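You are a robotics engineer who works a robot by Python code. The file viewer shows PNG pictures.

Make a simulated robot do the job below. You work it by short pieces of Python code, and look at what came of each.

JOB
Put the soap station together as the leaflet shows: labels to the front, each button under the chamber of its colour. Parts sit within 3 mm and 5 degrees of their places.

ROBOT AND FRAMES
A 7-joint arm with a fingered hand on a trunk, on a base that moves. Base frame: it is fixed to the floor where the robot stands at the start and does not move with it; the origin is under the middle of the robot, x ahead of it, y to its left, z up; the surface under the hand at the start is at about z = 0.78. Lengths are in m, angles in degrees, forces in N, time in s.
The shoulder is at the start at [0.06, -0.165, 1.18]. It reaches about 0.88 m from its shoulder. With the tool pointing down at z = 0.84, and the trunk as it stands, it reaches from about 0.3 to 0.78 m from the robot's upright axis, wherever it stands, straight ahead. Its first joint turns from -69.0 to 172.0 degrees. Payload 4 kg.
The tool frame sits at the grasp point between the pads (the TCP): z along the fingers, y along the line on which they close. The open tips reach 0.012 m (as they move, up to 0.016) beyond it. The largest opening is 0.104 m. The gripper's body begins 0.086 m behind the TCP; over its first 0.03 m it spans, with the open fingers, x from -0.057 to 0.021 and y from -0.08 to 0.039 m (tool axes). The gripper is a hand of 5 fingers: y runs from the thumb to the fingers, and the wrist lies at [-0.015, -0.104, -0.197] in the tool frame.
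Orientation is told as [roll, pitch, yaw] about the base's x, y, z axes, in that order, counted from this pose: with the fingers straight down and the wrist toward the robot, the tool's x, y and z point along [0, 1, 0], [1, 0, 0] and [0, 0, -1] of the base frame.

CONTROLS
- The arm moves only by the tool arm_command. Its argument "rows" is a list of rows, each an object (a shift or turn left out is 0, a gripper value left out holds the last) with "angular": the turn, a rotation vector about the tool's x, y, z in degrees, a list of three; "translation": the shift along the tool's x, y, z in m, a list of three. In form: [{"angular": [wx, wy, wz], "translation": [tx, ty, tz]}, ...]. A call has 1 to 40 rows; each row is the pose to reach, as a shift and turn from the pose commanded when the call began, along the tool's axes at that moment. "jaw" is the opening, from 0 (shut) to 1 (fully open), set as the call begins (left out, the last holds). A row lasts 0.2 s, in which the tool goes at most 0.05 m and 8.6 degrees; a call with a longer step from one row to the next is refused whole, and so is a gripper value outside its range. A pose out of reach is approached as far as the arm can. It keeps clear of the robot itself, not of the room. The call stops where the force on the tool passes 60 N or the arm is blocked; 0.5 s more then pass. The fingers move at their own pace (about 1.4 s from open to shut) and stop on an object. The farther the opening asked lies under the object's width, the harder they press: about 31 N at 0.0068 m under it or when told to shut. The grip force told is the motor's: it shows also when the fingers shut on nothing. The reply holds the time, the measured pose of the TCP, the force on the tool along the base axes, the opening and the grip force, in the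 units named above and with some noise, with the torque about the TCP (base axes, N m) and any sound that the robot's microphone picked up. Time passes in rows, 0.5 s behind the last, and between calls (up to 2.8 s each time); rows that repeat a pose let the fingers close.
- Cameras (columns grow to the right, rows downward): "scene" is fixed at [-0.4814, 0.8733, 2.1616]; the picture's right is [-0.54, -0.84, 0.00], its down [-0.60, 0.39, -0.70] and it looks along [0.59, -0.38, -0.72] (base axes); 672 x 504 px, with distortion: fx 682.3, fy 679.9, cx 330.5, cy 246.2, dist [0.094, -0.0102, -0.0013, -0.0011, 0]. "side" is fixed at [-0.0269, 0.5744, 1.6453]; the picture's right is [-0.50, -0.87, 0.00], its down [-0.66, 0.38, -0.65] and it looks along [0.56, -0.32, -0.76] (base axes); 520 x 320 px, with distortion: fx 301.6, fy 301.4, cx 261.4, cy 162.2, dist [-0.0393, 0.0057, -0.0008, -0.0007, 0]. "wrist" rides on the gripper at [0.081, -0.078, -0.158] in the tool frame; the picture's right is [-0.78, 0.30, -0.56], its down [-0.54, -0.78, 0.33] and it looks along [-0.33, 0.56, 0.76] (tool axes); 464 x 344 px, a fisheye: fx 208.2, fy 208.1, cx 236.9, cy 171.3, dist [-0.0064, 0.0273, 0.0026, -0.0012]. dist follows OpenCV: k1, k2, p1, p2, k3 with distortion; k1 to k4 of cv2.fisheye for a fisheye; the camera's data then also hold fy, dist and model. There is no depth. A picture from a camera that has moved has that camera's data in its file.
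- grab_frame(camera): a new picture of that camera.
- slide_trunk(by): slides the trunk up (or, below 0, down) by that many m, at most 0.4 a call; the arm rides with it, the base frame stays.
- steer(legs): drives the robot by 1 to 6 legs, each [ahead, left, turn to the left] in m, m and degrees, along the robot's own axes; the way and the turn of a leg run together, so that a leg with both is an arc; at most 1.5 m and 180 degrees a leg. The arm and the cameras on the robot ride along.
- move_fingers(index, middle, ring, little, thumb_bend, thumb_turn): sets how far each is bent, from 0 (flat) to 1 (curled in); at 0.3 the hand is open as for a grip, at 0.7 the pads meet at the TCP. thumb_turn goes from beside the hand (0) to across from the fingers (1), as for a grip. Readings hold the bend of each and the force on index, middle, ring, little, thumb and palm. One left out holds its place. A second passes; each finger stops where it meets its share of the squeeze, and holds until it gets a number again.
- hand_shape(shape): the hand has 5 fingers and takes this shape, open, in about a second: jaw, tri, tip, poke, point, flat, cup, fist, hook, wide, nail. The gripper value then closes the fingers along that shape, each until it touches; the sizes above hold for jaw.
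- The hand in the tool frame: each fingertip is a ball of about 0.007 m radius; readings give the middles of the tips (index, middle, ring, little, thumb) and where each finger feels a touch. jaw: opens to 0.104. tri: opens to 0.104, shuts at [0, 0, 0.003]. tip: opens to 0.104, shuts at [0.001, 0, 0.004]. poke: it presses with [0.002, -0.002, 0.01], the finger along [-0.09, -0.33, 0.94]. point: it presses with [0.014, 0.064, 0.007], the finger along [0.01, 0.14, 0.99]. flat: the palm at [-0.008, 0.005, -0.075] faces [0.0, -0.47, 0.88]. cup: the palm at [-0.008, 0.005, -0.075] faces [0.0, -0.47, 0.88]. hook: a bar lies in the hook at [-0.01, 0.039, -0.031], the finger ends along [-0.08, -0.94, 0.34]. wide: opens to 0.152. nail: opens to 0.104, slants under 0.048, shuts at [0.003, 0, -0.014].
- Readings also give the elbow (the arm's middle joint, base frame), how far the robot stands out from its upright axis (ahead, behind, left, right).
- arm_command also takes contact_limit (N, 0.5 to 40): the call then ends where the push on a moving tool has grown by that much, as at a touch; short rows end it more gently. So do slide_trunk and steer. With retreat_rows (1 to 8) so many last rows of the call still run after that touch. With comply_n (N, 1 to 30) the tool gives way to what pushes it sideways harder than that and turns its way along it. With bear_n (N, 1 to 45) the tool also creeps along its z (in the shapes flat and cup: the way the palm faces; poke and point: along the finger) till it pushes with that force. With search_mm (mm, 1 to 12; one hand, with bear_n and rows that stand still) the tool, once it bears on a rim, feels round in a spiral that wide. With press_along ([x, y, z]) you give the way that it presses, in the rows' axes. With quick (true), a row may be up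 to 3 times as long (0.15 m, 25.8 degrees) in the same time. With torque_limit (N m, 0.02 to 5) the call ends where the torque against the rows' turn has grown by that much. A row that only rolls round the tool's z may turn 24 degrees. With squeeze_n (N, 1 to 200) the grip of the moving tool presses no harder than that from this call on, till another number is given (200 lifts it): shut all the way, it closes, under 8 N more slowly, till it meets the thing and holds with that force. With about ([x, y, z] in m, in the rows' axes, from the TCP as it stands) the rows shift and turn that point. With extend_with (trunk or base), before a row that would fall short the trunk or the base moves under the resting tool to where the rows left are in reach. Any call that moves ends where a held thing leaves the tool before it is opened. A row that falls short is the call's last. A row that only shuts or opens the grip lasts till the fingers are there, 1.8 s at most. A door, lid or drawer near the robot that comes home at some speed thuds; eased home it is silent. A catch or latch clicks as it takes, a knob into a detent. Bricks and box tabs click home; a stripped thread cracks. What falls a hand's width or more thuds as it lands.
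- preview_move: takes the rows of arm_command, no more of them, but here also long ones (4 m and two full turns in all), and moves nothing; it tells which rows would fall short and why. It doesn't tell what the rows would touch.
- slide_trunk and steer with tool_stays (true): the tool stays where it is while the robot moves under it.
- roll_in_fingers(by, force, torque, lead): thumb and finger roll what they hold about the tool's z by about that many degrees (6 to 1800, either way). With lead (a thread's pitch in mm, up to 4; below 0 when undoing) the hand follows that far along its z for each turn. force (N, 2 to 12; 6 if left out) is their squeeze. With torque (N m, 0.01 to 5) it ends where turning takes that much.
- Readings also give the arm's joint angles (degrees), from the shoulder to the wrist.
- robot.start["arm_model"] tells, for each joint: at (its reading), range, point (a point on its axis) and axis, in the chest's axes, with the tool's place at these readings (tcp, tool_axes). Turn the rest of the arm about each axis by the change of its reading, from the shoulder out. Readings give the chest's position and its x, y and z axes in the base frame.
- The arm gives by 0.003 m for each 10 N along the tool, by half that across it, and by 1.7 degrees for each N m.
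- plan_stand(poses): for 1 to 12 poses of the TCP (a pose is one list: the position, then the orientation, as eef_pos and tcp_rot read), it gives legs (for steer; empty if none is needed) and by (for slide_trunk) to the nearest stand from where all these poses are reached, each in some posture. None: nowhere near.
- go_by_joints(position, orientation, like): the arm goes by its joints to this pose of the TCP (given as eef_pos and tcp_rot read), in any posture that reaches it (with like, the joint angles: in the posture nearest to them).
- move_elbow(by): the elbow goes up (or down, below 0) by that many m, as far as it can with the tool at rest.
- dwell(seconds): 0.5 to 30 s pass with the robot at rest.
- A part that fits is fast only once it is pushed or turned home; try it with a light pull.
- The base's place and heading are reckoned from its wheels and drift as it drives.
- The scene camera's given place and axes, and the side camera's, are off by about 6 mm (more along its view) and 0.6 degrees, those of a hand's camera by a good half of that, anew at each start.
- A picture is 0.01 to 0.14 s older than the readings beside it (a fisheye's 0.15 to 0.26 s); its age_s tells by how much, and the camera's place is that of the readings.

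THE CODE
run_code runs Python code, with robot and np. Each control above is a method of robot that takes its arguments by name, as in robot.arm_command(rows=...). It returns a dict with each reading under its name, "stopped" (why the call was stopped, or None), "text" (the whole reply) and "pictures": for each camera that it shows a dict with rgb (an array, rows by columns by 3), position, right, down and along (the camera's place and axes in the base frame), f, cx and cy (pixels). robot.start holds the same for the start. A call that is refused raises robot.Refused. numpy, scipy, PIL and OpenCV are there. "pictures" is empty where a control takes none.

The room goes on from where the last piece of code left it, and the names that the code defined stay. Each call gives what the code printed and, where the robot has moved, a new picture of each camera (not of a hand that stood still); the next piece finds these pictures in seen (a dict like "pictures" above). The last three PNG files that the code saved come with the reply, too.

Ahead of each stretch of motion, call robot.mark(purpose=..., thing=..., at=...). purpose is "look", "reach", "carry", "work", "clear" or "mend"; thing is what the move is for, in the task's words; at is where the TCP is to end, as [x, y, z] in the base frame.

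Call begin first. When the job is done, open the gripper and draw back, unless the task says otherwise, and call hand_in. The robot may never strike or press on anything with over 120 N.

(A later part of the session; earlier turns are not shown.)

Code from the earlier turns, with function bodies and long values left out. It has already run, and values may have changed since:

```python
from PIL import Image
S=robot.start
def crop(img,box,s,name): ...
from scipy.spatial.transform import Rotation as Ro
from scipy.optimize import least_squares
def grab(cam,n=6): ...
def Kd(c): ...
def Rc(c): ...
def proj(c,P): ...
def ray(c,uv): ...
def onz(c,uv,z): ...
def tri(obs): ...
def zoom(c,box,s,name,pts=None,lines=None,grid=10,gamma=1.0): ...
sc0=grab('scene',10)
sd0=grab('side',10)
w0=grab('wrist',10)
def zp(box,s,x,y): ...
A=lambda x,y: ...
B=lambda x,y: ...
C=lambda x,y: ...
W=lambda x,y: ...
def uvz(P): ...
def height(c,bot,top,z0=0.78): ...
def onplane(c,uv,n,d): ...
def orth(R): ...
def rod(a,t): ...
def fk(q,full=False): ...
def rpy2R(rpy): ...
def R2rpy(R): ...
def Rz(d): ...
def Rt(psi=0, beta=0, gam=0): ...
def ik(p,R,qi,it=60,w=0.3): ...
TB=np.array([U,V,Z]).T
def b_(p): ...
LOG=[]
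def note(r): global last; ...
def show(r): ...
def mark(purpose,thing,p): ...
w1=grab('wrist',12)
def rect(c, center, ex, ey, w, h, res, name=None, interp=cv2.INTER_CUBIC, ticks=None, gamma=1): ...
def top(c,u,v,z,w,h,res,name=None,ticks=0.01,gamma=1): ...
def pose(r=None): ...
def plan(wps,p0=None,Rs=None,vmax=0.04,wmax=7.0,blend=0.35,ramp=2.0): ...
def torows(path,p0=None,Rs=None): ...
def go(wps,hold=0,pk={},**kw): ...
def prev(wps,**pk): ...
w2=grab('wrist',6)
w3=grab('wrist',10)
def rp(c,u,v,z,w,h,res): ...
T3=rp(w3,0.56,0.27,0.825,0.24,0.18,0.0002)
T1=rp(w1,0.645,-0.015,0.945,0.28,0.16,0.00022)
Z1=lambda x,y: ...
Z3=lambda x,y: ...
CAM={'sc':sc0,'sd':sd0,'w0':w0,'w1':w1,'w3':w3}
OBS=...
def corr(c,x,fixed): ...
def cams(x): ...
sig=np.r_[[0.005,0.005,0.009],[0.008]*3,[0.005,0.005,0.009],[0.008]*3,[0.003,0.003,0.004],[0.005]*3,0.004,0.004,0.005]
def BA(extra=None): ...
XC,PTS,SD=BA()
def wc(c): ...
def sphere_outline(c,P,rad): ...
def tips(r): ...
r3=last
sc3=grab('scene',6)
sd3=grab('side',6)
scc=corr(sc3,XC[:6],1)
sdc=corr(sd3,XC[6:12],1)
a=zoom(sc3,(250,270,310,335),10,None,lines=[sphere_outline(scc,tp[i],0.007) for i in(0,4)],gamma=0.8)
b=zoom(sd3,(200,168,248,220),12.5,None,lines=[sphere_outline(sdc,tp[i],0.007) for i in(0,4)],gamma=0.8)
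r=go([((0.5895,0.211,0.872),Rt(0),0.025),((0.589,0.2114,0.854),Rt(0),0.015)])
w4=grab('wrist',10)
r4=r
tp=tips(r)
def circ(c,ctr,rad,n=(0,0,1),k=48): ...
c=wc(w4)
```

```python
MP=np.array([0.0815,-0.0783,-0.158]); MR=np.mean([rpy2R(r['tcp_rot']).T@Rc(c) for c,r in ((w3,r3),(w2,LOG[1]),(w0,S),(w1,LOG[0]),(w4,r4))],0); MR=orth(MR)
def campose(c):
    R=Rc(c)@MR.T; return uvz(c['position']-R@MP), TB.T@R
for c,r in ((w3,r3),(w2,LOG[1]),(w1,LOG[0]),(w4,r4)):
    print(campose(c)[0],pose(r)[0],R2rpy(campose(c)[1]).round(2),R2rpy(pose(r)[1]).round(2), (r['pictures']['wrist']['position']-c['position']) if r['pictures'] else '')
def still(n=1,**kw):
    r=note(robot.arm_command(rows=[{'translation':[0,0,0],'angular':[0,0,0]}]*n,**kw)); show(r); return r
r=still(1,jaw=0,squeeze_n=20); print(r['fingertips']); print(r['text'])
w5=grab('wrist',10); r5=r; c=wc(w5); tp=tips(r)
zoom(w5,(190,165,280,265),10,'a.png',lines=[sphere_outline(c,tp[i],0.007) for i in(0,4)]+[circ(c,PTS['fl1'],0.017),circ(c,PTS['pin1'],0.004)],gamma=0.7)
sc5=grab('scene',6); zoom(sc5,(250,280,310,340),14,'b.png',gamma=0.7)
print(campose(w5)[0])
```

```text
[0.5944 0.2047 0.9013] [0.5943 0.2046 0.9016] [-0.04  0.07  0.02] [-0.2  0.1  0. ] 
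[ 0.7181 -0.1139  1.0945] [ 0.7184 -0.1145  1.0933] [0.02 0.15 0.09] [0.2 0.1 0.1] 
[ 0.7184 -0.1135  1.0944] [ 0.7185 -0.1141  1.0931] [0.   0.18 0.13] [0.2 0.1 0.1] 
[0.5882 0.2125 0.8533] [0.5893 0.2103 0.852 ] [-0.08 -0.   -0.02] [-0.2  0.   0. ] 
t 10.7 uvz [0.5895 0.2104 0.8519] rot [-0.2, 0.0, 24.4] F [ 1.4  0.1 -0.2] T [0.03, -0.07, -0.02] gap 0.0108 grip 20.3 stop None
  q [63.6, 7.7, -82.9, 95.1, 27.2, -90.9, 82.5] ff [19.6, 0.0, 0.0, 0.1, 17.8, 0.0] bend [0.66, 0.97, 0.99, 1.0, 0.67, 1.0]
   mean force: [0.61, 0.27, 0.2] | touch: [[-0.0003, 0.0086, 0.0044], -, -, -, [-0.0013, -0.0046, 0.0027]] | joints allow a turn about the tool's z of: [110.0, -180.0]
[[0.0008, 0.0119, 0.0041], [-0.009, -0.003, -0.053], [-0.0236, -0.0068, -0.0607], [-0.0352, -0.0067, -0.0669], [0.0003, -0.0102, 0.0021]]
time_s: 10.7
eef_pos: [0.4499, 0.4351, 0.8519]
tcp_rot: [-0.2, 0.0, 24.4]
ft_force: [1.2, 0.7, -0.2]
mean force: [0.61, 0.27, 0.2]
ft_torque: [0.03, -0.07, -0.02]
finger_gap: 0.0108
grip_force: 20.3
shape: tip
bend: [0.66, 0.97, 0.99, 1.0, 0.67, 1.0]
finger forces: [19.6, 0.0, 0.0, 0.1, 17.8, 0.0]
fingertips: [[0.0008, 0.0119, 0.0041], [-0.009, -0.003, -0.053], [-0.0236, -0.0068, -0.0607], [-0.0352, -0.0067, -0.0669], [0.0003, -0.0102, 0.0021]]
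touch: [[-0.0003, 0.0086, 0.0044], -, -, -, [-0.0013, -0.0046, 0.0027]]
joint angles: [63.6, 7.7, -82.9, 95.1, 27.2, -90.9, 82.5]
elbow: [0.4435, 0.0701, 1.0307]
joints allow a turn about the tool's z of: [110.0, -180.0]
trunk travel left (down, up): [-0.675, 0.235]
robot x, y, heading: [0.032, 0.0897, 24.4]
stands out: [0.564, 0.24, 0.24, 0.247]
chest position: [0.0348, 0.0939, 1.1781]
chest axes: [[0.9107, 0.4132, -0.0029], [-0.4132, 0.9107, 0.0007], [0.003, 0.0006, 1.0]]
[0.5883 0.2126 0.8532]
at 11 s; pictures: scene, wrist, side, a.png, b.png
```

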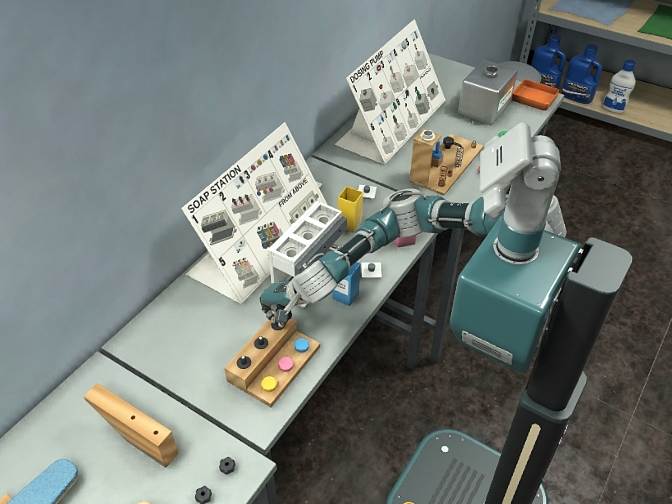

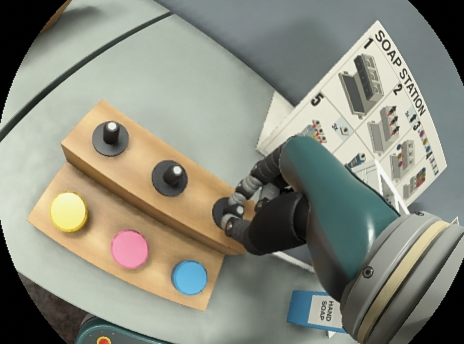

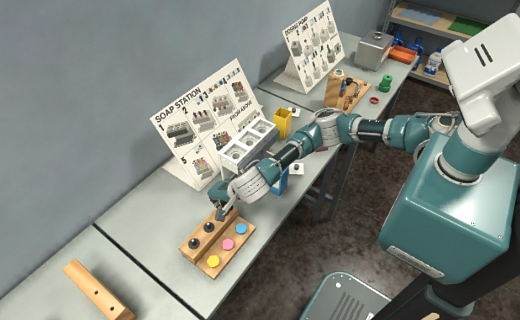

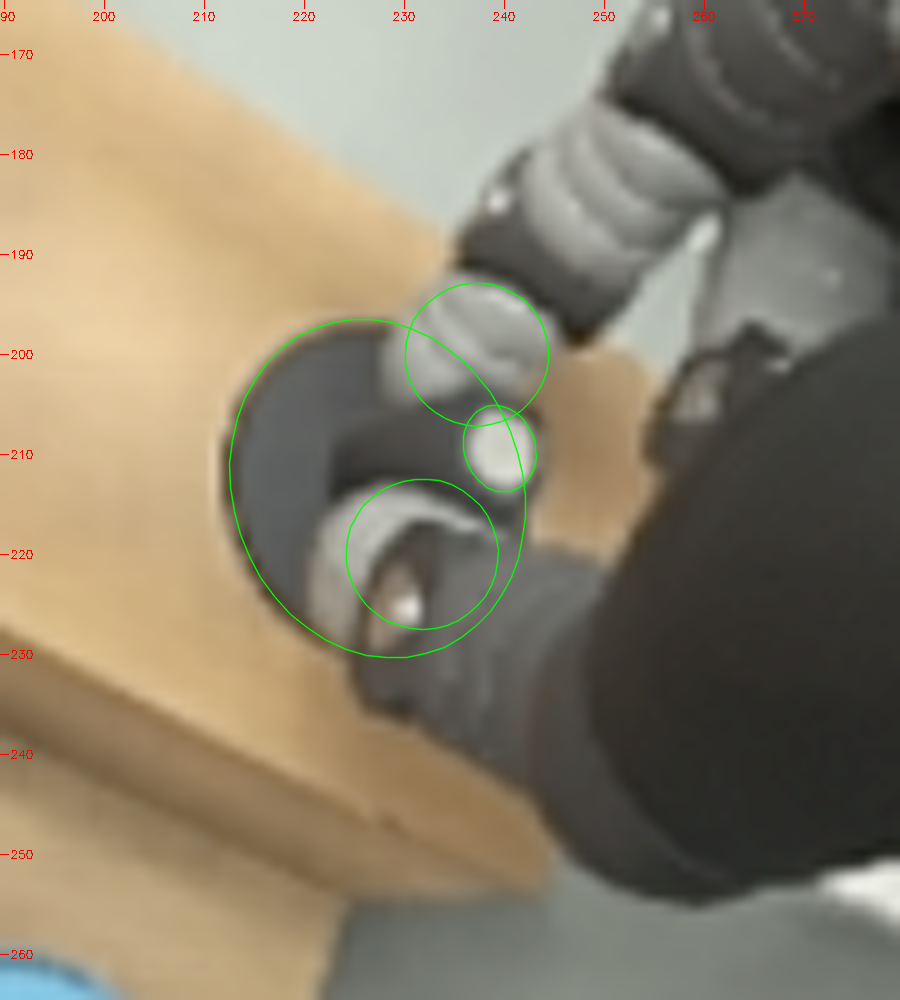

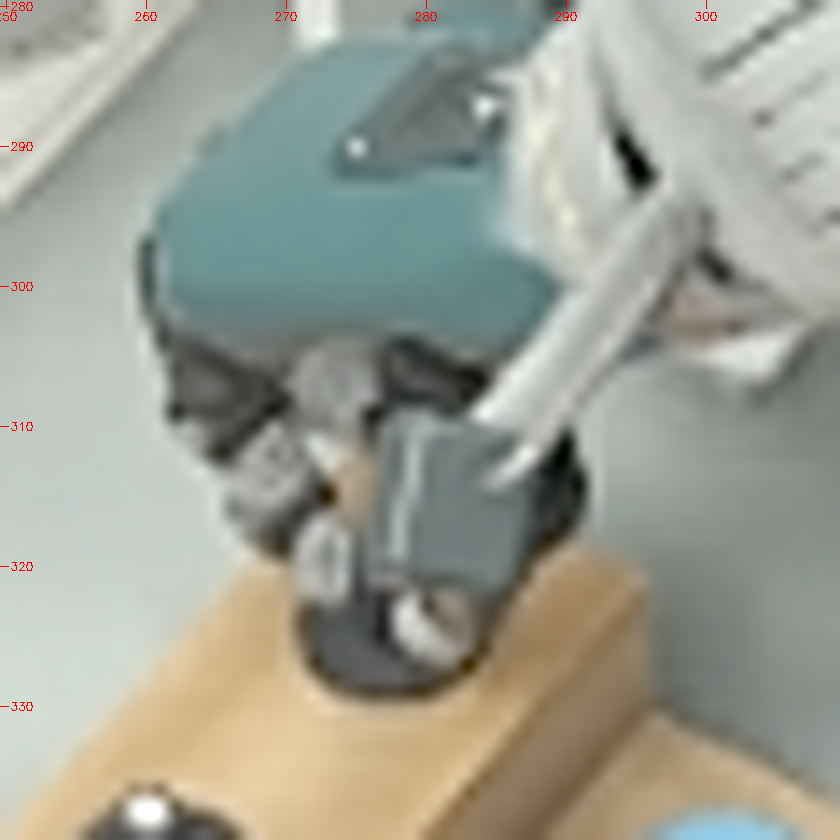

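```python
def pose(r=None):
    r=r or last
    return uvz(r['eef_pos']), TB.T@rpy2R(r['tcp_rot'])
def cpose():
    return campose(robot.grab_frame(camera='wrist')['pictures']['wrist'])
def go(wps,hold=0,pk={},**kw):
    p0,Rs=cpose()
    path=plan(wps,p0,Rs,**pk); path+= [path[-1]]*hold
    r=note(robot.arm_command(rows=torows(path,p0,Rs),**kw)); show(r)
    p,R=cpose(); print('   cam pose',p,'err mm',np.round((p-path[-1][0])*1000,1),'rot err',Ro.from_matrix(R@path[-1][1].T).as_rotvec(degrees=True).round(2)); return r
def prev(wps,**pk):
    p0,Rs=cpose()
    r=robot.preview_move(rows=torows(plan(wps,p0,Rs,**pk),p0,Rs)); print(r['text'].split('\n')[0] if 'every row' in r['text'] else r['text'])
p,R=cpose()
mark('carry','valve',(0.647,-0.080,0.945))
wps=[(p+[0,0,0.065],Rt(0),0.02),((0.60,0.19,1.035),Rt(12)),((0.647,-0.06,1.04),Rt(45)),((0.647,-0.080,1.02),Rt(45),0.02)]
prev(wps)
r=go(wps); r6=r
w6=grab('wrist',10); c=wc(w6); sc6=grab('scene',6); sd6=grab('side',6)
zoom(w6,(110,130,300,320),6,'a.png',gamma=0.8)
zoom(sc6,(280,150,370,250),10,'b.png',gamma=0.8)
top(c,0.645,-0.015,0.9467,0.28,0.16,0.00022,'c.png')
```

```text
every row is in reach
t 14.5 uvz [ 0.6464 -0.0819  1.0192] rot [0.0, -0.2, 69.2] F [-0.2  0.1  0. ] T [-0.04, -0.01, 0.03] gap 0.0101 grip 19.9 stop None
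  q [68.3, 51.1, -53.6, 99.0, 80.8, -73.4, -3.2] ff [17.8, 0.1, 0.0, 0.1, 17.3, 0.0] bend [0.66, 1.0, 1.0, 1.0, 0.67, 1.0]
   touch: [[-0.0003, 0.0093, 0.0039], -, -, -, [-0.0006, -0.0051, 0.0023]] | joints allow a turn about the tool's z of: [190.0, -150.0]
   cam pose [ 0.6478 -0.0803  1.0197] err mm [ 0.8 -0.3 -0.3] rot err [ 0.26 -0.12 -0.19]
at 15 s; pictures: scene, wrist, side, a.png, b.png, c.png
```

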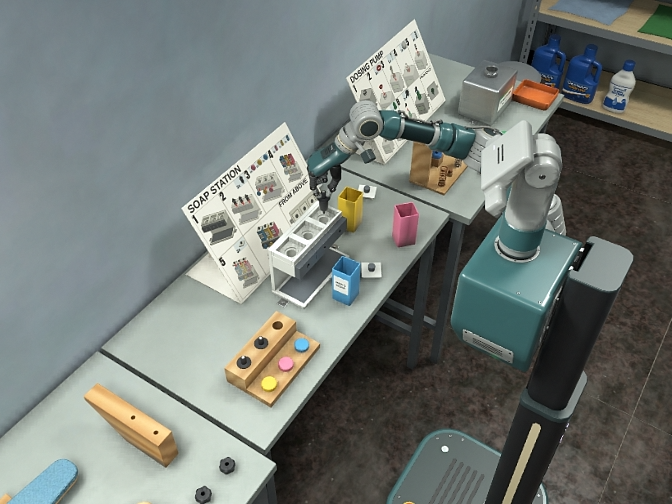

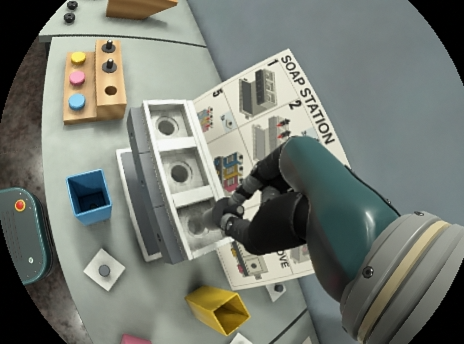

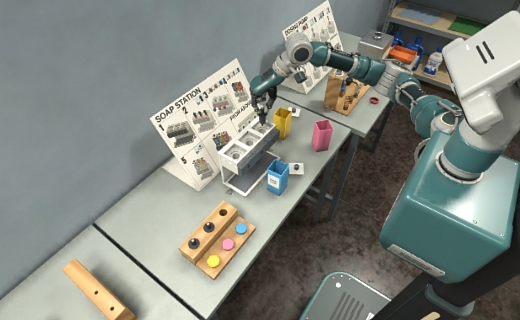

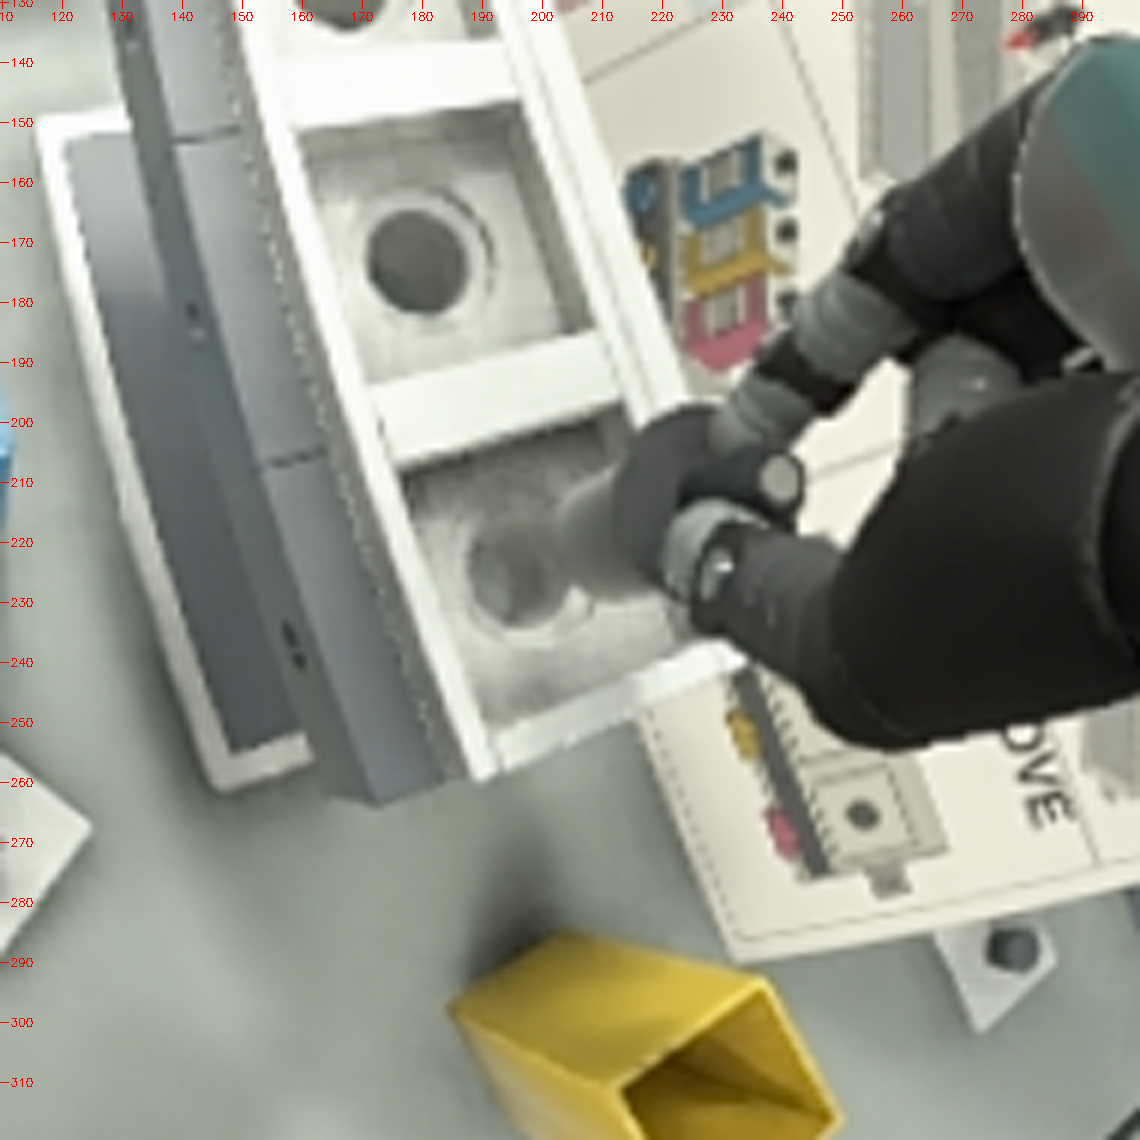

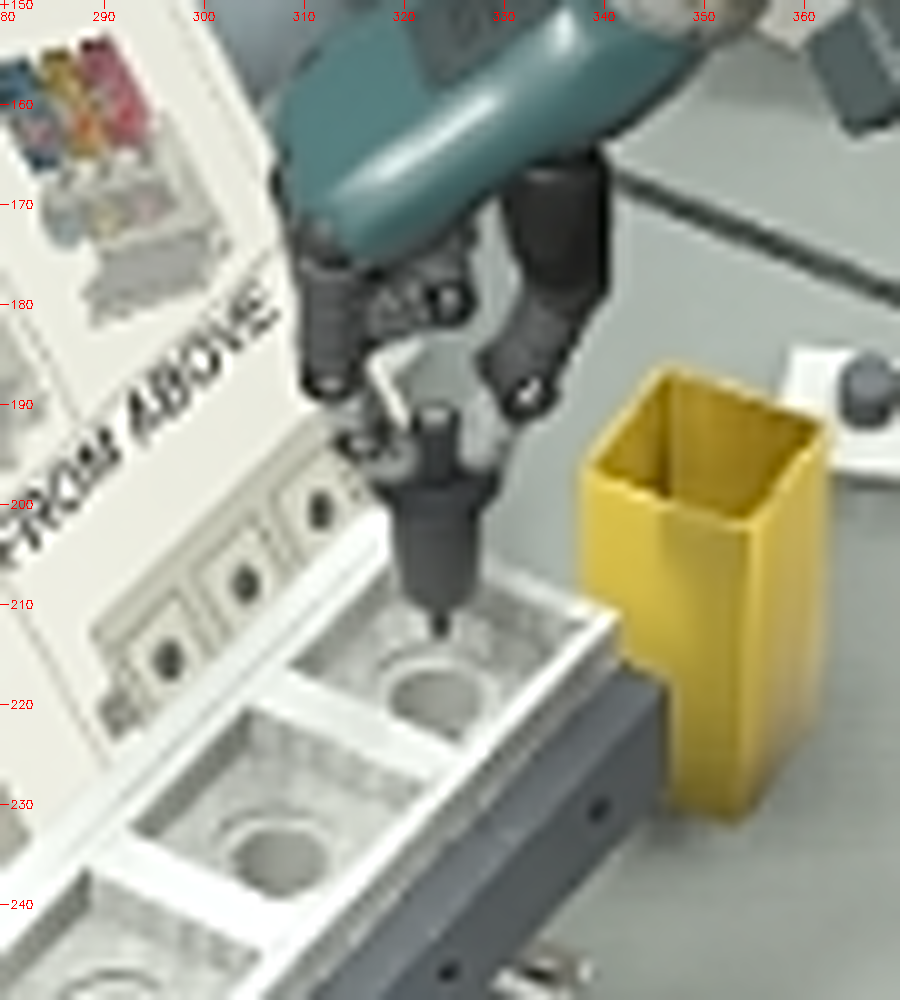

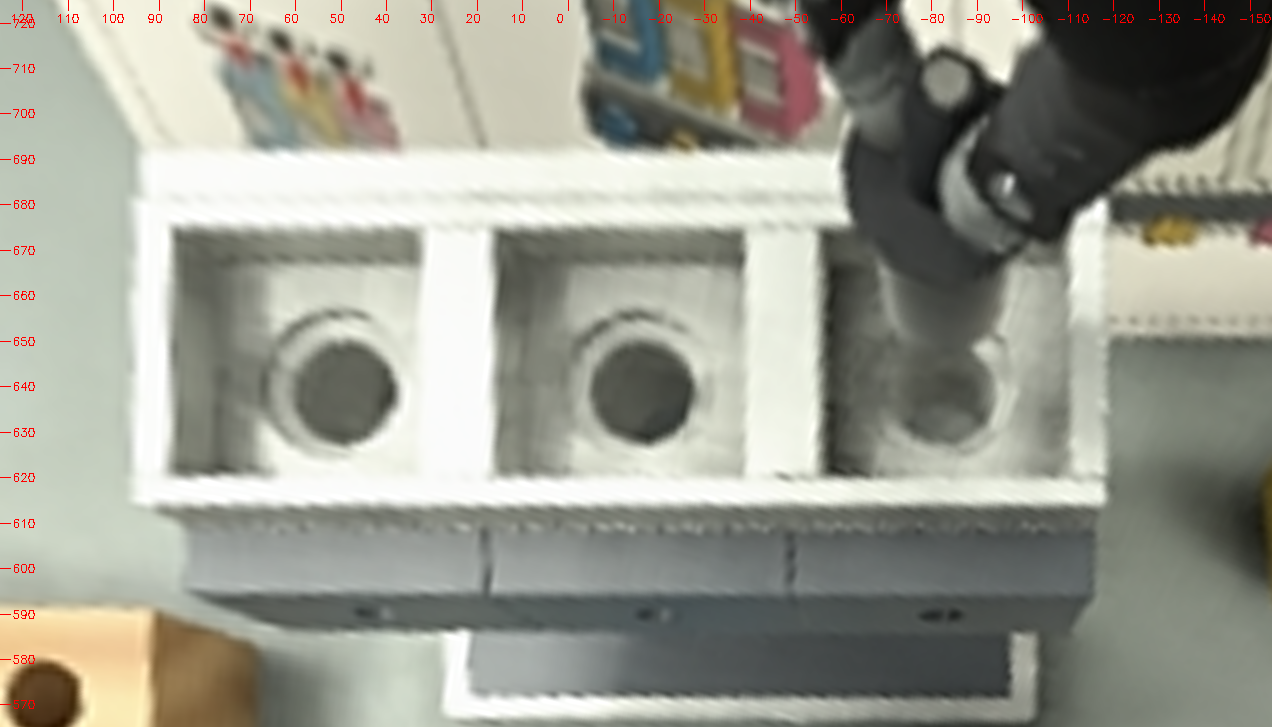

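```python
T6=rp(wc(w6),0.645,-0.015,0.9467,0.28,0.16,0.00022); T4=rp(wc(w4),0.56,0.27,0.8387,0.24,0.18,0.0002)
CAM['w6']=w6; CAM['w4']=w4
def add(cam,f,d):
    for n,xy in d.items(): OBS.setdefault(n,{})[cam]=f(*xy)
add('w6',T6,dict(p1=(297.5,351),p2=(620.5,352),p3=(946,353),tFL=(133,502),tFR=(1106,503),h1=(345,391),h2=(642,392),h3=(941,393),dTR=(1094,596),dTL=(185,594),s12=(486,595),s23=(790,595),bh1=(372,613),bh2=(654,614),bh3=(941,615),dBR=(1071,633)))
add('w1',T1,dict(h1=(302,357),h2=(609,358),h3=(918,357),dTR=(1077,573),dTL=(141,573),s12=(451,573),s23=(765,573)))
add('sc',A,dict(h1=(220,553),h2=(336,429),h3=(445,316),dTL=(280,655),dTR=(607,309),bh1=(338,632),bh2=(454,505),bh3=(560,391)))
add('sd',B,dict(h1=(248,488),h2=(355,385),h3=(457,287),dTL=(293,595),dTR=(600,290),bh1=(351,569),bh2=(454,458),bh3=(553,356)))
del OBS['dBR']
add('w4',T4,dict(pin1=(948,256),pin2=(579,255),pin3=(208,254),fl2=(567,307),fl3=(242,305),fl1=(893,307),hFL=(75,460),hBL=(75,169),lFR=(954,789),lFL=(144,785),lBL=(146,502),bB=(836,664),bP=(555,664),bY=(272,663)))
c6=wc(w6)
zoom(w6,(40,20,180,150),8,'a.png',pts=proj(c6,np.array([PTS[n] for n in PTS])@TB.T))
zoom(w6,(50,155,190,295),8,'b.png',pts=proj(c6,np.array([PTS[n] for n in PTS])@TB.T))
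```

```text
at 15 s; pictures: a.png, b.png
```

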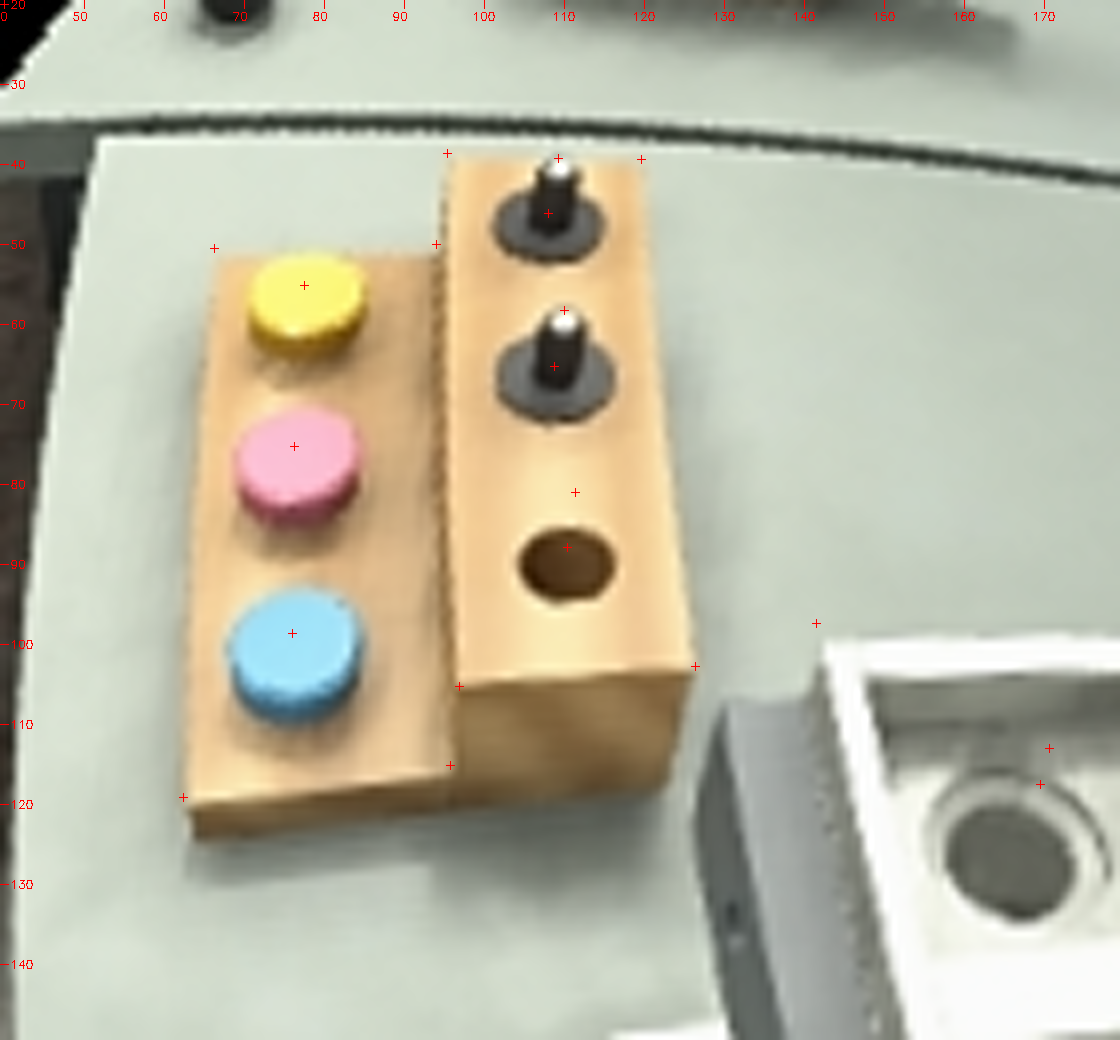

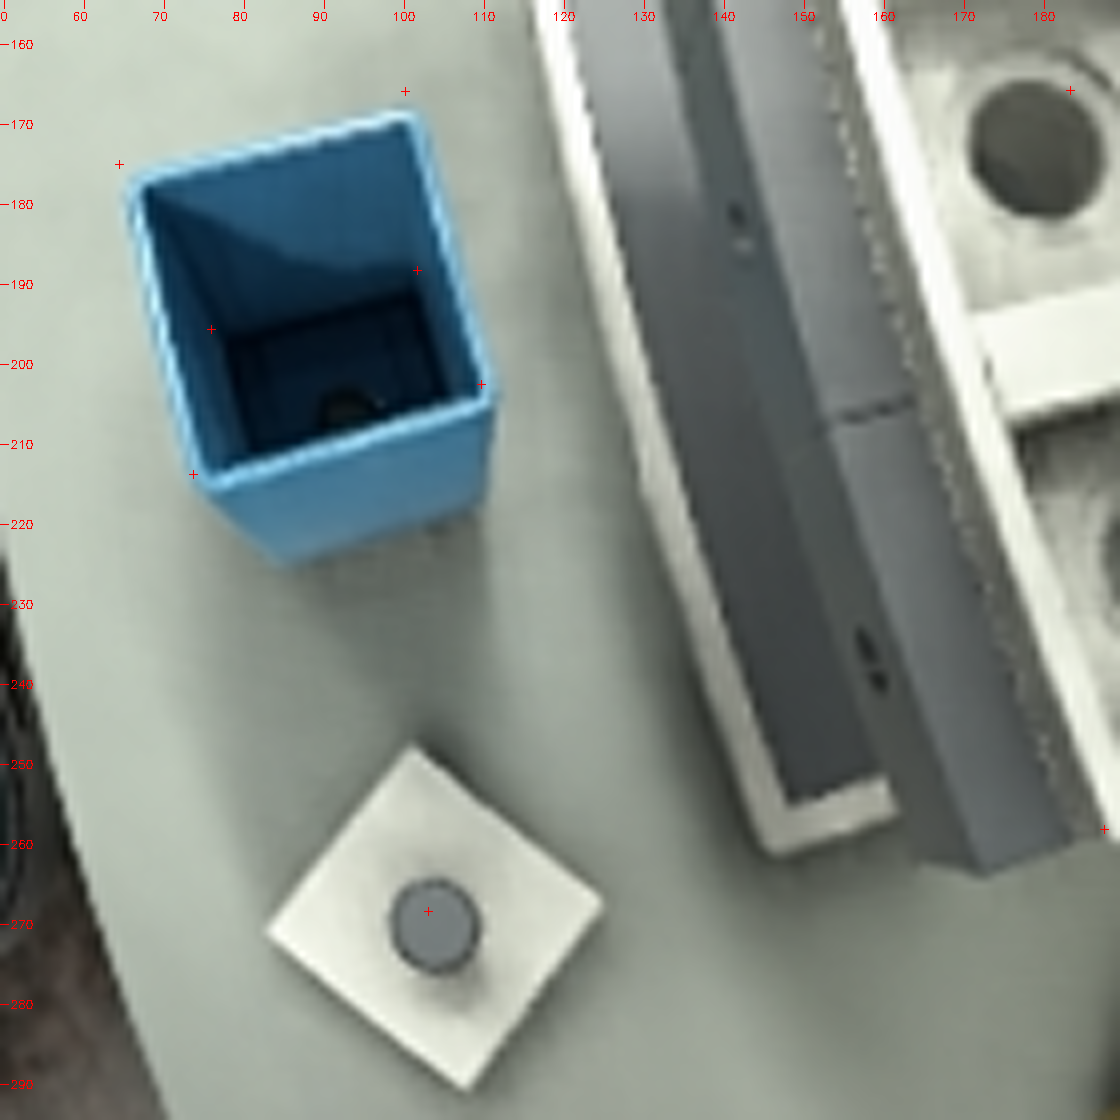

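```python
add('w6',lambda x,y:zp((40,20),8,x,y),dict(pin2=(564,321),pin3=(559,168),bY=(307,297),bP=(298,457),bB=(296,645),lFR=(188,807),lFL=(217,257),lBR=(452,771),hFR=(458,686),hBR=(694,670),hBL=(644,160)))
add('w6',lambda x,y:zp((50,155),8,x,y),dict(b1=(124,180),b2=(417,106),b3=(500,402),b4=(203,497),lid1=(435,926)))
GROUPS=[['pin1','pin2','pin3'],['fl1','fl2','fl3'],['hBR','hFR','hFL','hBL'],['lFR','lFL','lBL','lBR'],['bB','bP','bY'],['p1','p2','p3','tFL','tFR'],['pa','pb','pc','ya','yb','yc','yd','b1','b2','b3','b4'],['bb1','bb2','leafL'],['h1','h2','h3'],['dTL','dTR','s12','s23'],['bh1','bh2','bh3']]
VERT=[('pin1','fl1'),('pin2','fl2'),('pin3','fl3'),('b1','bb1'),('b2','bb2'),('p1','h1'),('p2','h2'),('p3','h3')]
from scipy.sparse import lil_matrix
def BA(extra=None,pv=(0.0007,0.0012)):
    names=[n for n in OBS if len(OBS[n])>1]; P0=np.array([tri([(CAM[k],uv) for k,uv in OBS[n].items()])[0] for n in names])
    idx={k:[i for i,n in enumerate(names) if k in OBS[n]] for k in CAM}
    wk=[k for k in CAM if k[0]=='w']; n0=21+6*len(wk)
    sg=np.r_[sig,np.tile([pv[0]]*3+[pv[1]]*3,len(wk))]
    ob={k:np.array([OBS[names[i]][k] for i in idx[k]]) for k in CAM}
    def allc(x):
        cs=cams(x)
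        for j,k in enumerate(wk): cs[k]=corr(cs[k],x[21+6*j:27+6*j],0)
        return cs
    def res(x):
        cs=allc(x); P=x[n0:].reshape(-1,3); out=[x[:n0]/sg]
        for k in CAM:
            if idx[k]: out.append(((proj(cs[k],P[idx[k]])-ob[k])/0.4).ravel())
        D=dict(zip(names,uvz(P)))
        for grp in GROUPS:
            z=np.array([D[g][2] for g in grp]); out.append((z-z.mean())/0.0004)
        for a,b in VERT: out.append((D[a]-D[b])[:2]/0.0004)
        uu=np.array([D[g][0] for g in ['bh1','bh2','bh3','dTL','dTR','s12','s23']]); out.append((uu-uu.mean())/0.0007)
        if extra: out.append(extra(cs,D))
        return np.concatenate(out)
    def rho(z):
        o=np.empty((3,len(z))); t=1+z; o[0]=2*(t**0.5-1); o[1]=t**-0.5; o[2]=-0.5*t**-1.5
        o[0,:n0]=z[:n0]; o[1,:n0]=1; o[2,:n0]=0; return o
    s=least_squares(res,np.r_[np.zeros(n0),P0.ravel()],loss=rho,x_scale=0.005,max_nfev=40)
    cov=np.linalg.inv(s.jac.T@s.jac); sd=np.sqrt(np.diag(cov))
    print('cost',s.cost,'n',len(s.fun)); print('mount',s.x[12:18].round(4),sd[12:18].round(4))
    for j,k in enumerate(wk): print(k,(s.x[21+6*j:27+6*j]*1000).round(1))
    global CS; CS=allc(s.x)
    return s.x[:21],dict(zip(names,uvz(s.x[n0:].reshape(-1,3)))),dict(zip(names,sd[n0:].reshape(-1,3)))
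XC,PTS,SD=BA()
for n in PTS: print(n,PTS[n],SD[n])
```

```text
cost 160.21388972603725 n 460
mount [ 0.0011 -0.0026  0.0033 -0.0003  0.0002  0.0001] [0.002  0.0016 0.0026 0.0023 0.0023 0.0019]
w0 [ 0.1 -0.1 -0.1  0.1 -0.1 -0. ]
w1 [ 0.   0.   0.1 -0.4  0.1  0.3]
w3 [-0.1  0.   0.2 -0.2  0.   0.1]
w6 [ 0.  -0.3 -0.2  0.3 -0.  -0.1]
w4 [-0.   0.2  0.2  0.2 -0.1 -0.3]
pin1 [0.5914 0.2111 0.8587] [0.0014 0.0012 0.0033]
pin2 [0.5915 0.2761 0.8587] [0.0013 0.0012 0.0033]
pin3 [0.5915 0.3413 0.8587] [0.0014 0.0013 0.0033]
fl1 [0.5914 0.2111 0.8387] [0.0014 0.0012 0.0034]
fl2 [0.5914 0.2761 0.8387] [0.0014 0.0012 0.0034]
fl3 [0.5915 0.341  0.8387] [0.0014 0.0013 0.0034]
hBR [0.6208 0.176  0.8348] [0.0013 0.0012 0.0033]
hFR [0.5617 0.1761 0.8347] [0.0014 0.0013 0.0033]
hFL [0.5616 0.3758 0.8348] [0.0014 0.0014 0.0033]
hBL [0.6213 0.3762 0.8348] [0.0014 0.0014 0.0033]
lFR [0.4912 0.1764 0.7979] [0.0014 0.0013 0.0033]
lFL [0.4916 0.3761 0.798 ] [0.0015 0.0014 0.0033]
lBL [0.5614 0.3757 0.798 ] [0.0014 0.0014 0.0033]
lBR [0.5608 0.1765 0.7982] [0.0014 0.0013 0.0033]
bB [0.5212 0.2113 0.8116] [0.0013 0.0013 0.0033]
bP [0.5211 0.276  0.8115] [0.0014 0.0013 0.0033]
bY [0.5212 0.3412 0.8115] [0.0014 0.0013 0.0033]
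p1 [0.6511 0.0631 0.9456] [0.0012 0.0012 0.0032]
p2 [ 0.6508 -0.0086  0.9457] [0.0012 0.0012 0.0032]
p3 [ 0.6507 -0.0805  0.9456] [0.0012 0.0012 0.0032]
tFL [0.6174 0.0993 0.9455] [0.0012 0.0013 0.0032]
tFR [ 0.6172 -0.1164  0.9455] [0.0013 0.0013 0.0032]
lid1 [ 0.5156 -0.1078  0.8043] [0.0014 0.0014 0.0035]
lid2 [ 0.6916 -0.3743  0.8044] [0.002  0.0019 0.004 ]
pa [ 0.5376 -0.2622  0.8956] [0.0016 0.0017 0.0032]
pb [ 0.5009 -0.2289  0.8957] [0.0016 0.0016 0.0032]
pc [ 0.4669 -0.2663  0.8958] [0.0016 0.0017 0.0032]
ya [ 0.6905 -0.2561  0.8958] [0.0018 0.0018 0.0032]
yb [ 0.6863 -0.2062  0.8956] [0.0017 0.0017 0.0032]
yc [ 0.6363 -0.2109  0.8958] [0.0015 0.0016 0.0032]
yd [ 0.6403 -0.2631  0.8957] [0.0015 0.0016 0.0032]
b1 [0.5008 0.0255 0.8957] [0.0013 0.0013 0.0032]
b2 [0.5525 0.0286 0.8959] [0.0013 0.0013 0.0032]
b3 [ 0.5553 -0.0232  0.8956] [0.0013 0.0013 0.0032]
b4 [ 0.5043 -0.0269  0.8957] [0.0013 0.0013 0.0032]
bb2 [0.5524 0.0287 0.7808] [0.0013 0.0013 0.0034]
bb1 [0.5009 0.0255 0.7809] [0.0014 0.0013 0.0034]
leafL [0.7381 0.1768 0.7811] [0.0017 0.0013 0.0034]
h1 [0.6511 0.0632 0.9255] [0.0012 0.0012 0.0032]
h2 [ 0.6508 -0.0085  0.9256] [0.0012 0.0012 0.0032]
h3 [ 0.6508 -0.0804  0.9255] [0.0012 0.0012 0.0032]
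dTR [ 0.6009 -0.1162  0.9293] [0.0012 0.0013 0.0033]
dTL [0.6011 0.0987 0.9296] [0.0013 0.0013 0.0032]
s12 [0.601  0.0276 0.9294] [0.0012 0.0013 0.0033]
s23 [ 0.601  -0.0445  0.9294] [0.0012 0.0012 0.0033]
bh1 [0.6007 0.0636 0.9125] [0.0013 0.0013 0.0032]
bh2 [ 0.6006 -0.0082  0.9128] [0.0013 0.0013 0.0033]
bh3 [ 0.6005 -0.0806  0.9127] [0.0013 0.0013 0.0033]
at 15 s; pictures: none, as the robot has not moved
```

```python
p5,R5=campose(w5)
vo=R5.T@(PTS['fl1']-p5); print('flange top in tool',vo)
Rw=Rt(45); tgt=PTS['h3']+[0,0,0.004]-Rw@vo; print(tgt)
mark('carry','valve',tgt)
r=go([(tgt+[0,0,0.05],Rw,0.005),(tgt+[0,0,-0.002],Rw,0.005)],pk=dict(ramp=1),contact_limit=8); r7=r
w7=grab('wrist',8); c=wc(w7); sc7=grab('scene',6)
zoom(w7,(170,150,300,280),8,'a.png',gamma=0.8,lines=[circ(c,PTS['h3']+[0,0,0.004],0.017)])
zoom(sc7,(290,180,360,250),12,'b.png',gamma=0.8)
```

```text
flange top in tool [-0.0015  0.0031  0.0145]
[ 0.6475 -0.0816  0.9441]
t 18.2 uvz [ 0.6465 -0.0829  0.942 ] rot [0.1, 0.2, 69.7] F [2.5 3.3 2.4] T [0.1, 0.0, 0.02] gap 0.0101 grip 20.4 stop None
  q [60.0, 51.7, -55.3, 98.5, 77.1, -65.5, -6.4] ff [21.9, 0.1, 0.0, 0.0, 15.6, 0.1] bend [0.66, 1.0, 1.0, 1.0, 0.67, 1.0]
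   touch: [[-0.0005, 0.0091, 0.0034], -, -, -, [-0.0001, -0.0049, 0.0012]] | joints allow a turn about the tool's z of: [190.0, -160.0]
   cam pose [ 0.6468 -0.0814  0.942 ] err mm [-0.7  0.1 -0.1] rot err [0.05 0.16 0.38]
at 18 s; pictures: scene, wrist, side, a.png, b.png
```

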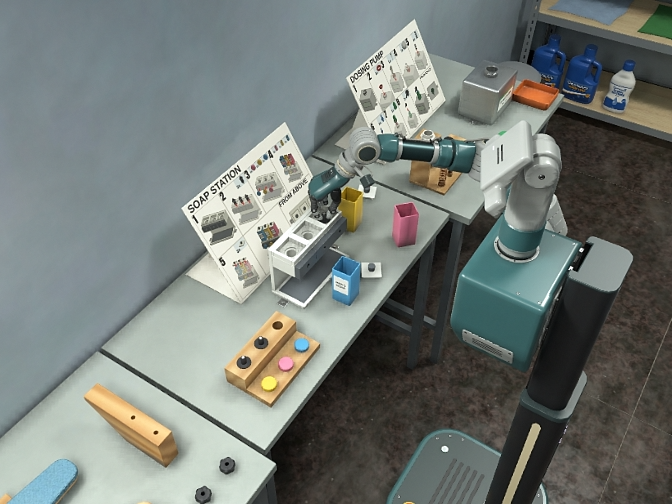

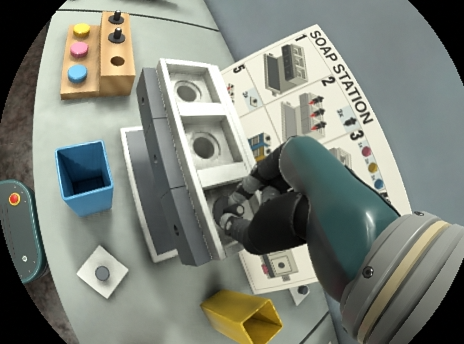

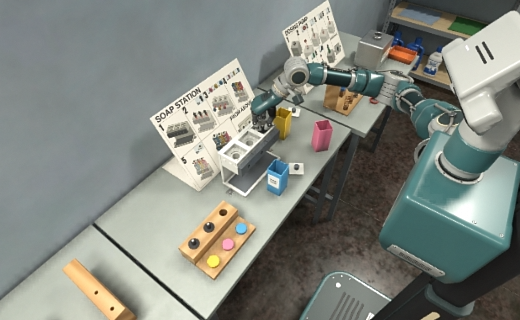

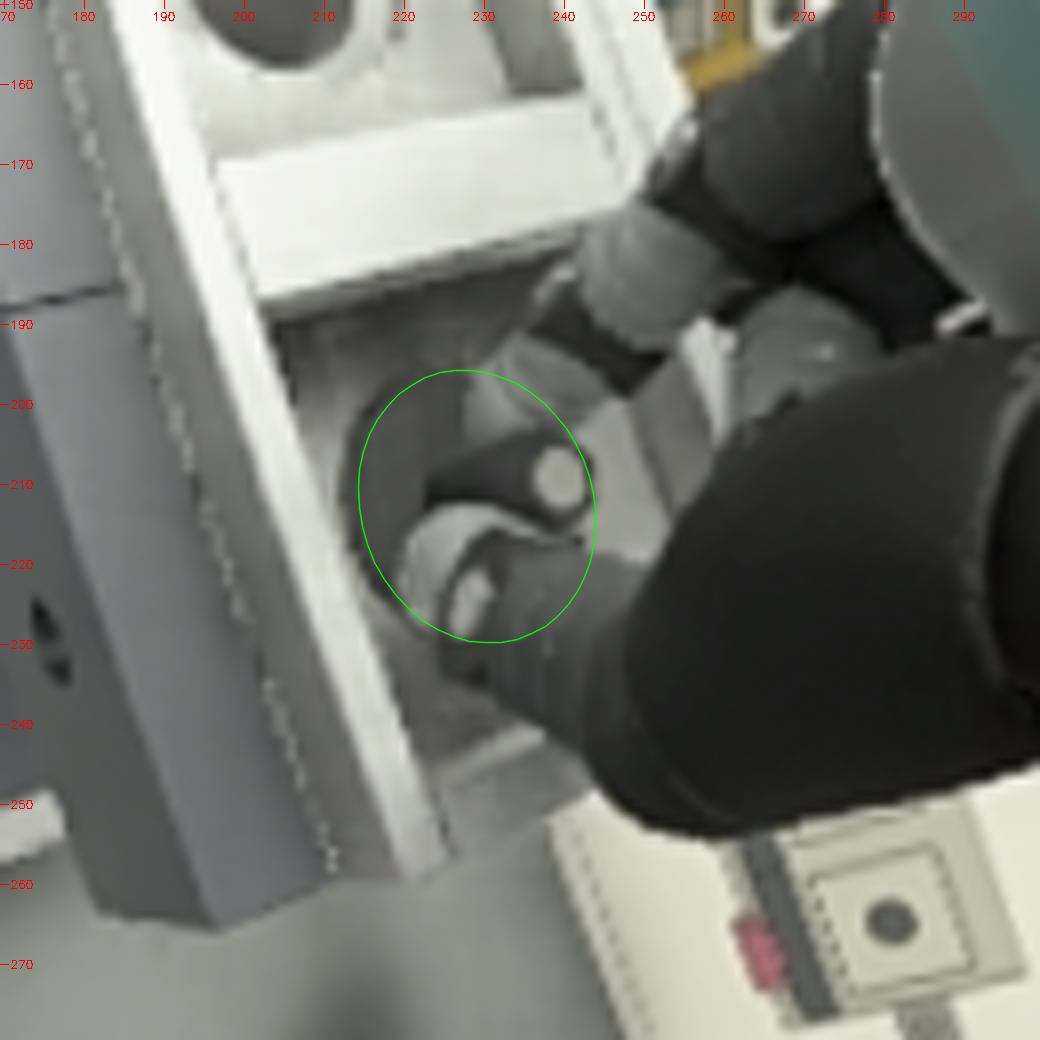

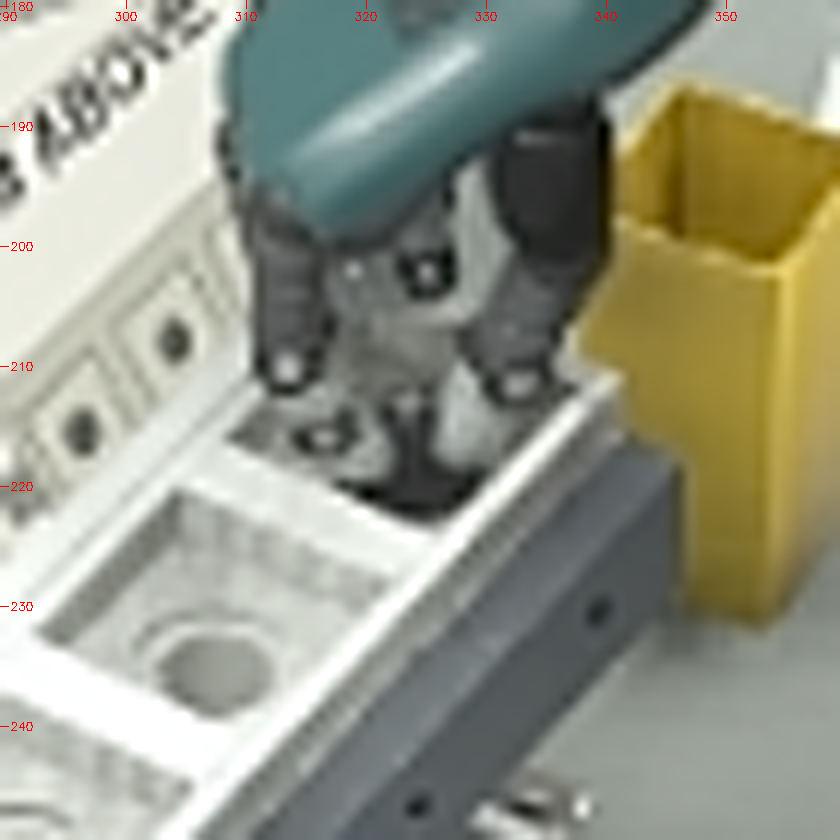

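```python
p,R=cpose()
mark('work','valve',p+[0,0,-0.002])
r=go([(p+[0.0006,0.0006,-0.005],R,0.002)],pk=dict(ramp=0.5),contact_limit=12); r8=r
w8=grab('wrist',8); c=wc(w8)
zoom(w8,(170,150,300,280),8,'a.png',gamma=0.8,lines=[circ(c,PTS['h3']+[0,0,0.003],0.017),circ(c,PTS['h3']+[0,0,0.023],0.004)])
print(r['fingertips'])
```

```text
t 19.3 uvz [ 0.6479 -0.0834  0.9416] rot [-0.1, -0.2, 69.6] F [1.4 0.9 9.8] T [0.12, -0.02, 0.01] gap 0.0101 grip 20.1 stop None
  q [59.8, 51.5, -55.3, 98.3, 76.8, -65.2, -6.5] ff [26.3, 0.0, 0.0, 0.0, 18.2, 0.0] bend [0.66, 1.0, 1.0, 1.0, 0.67, 1.0]
   touch: [[0.0009, 0.0104, 0.0062], -, -, -, [-0.0001, -0.0046, 0.0017]] | joints allow a turn about the tool's z of: [170.0, -160.0]
   cam pose [ 0.6469 -0.0828  0.9414] err mm [-0.5 -2.   4.4] rot err [ 0.06 -0.24 -0.02]
[[0.0005, 0.0114, 0.0032], [-0.0074, -0.0014, -0.0587], [-0.0252, -0.0033, -0.0657], [-0.0369, -0.0058, -0.0694], [0.001, -0.0097, 0.0017]]
at 19 s; pictures: scene, wrist, side, a.png
```

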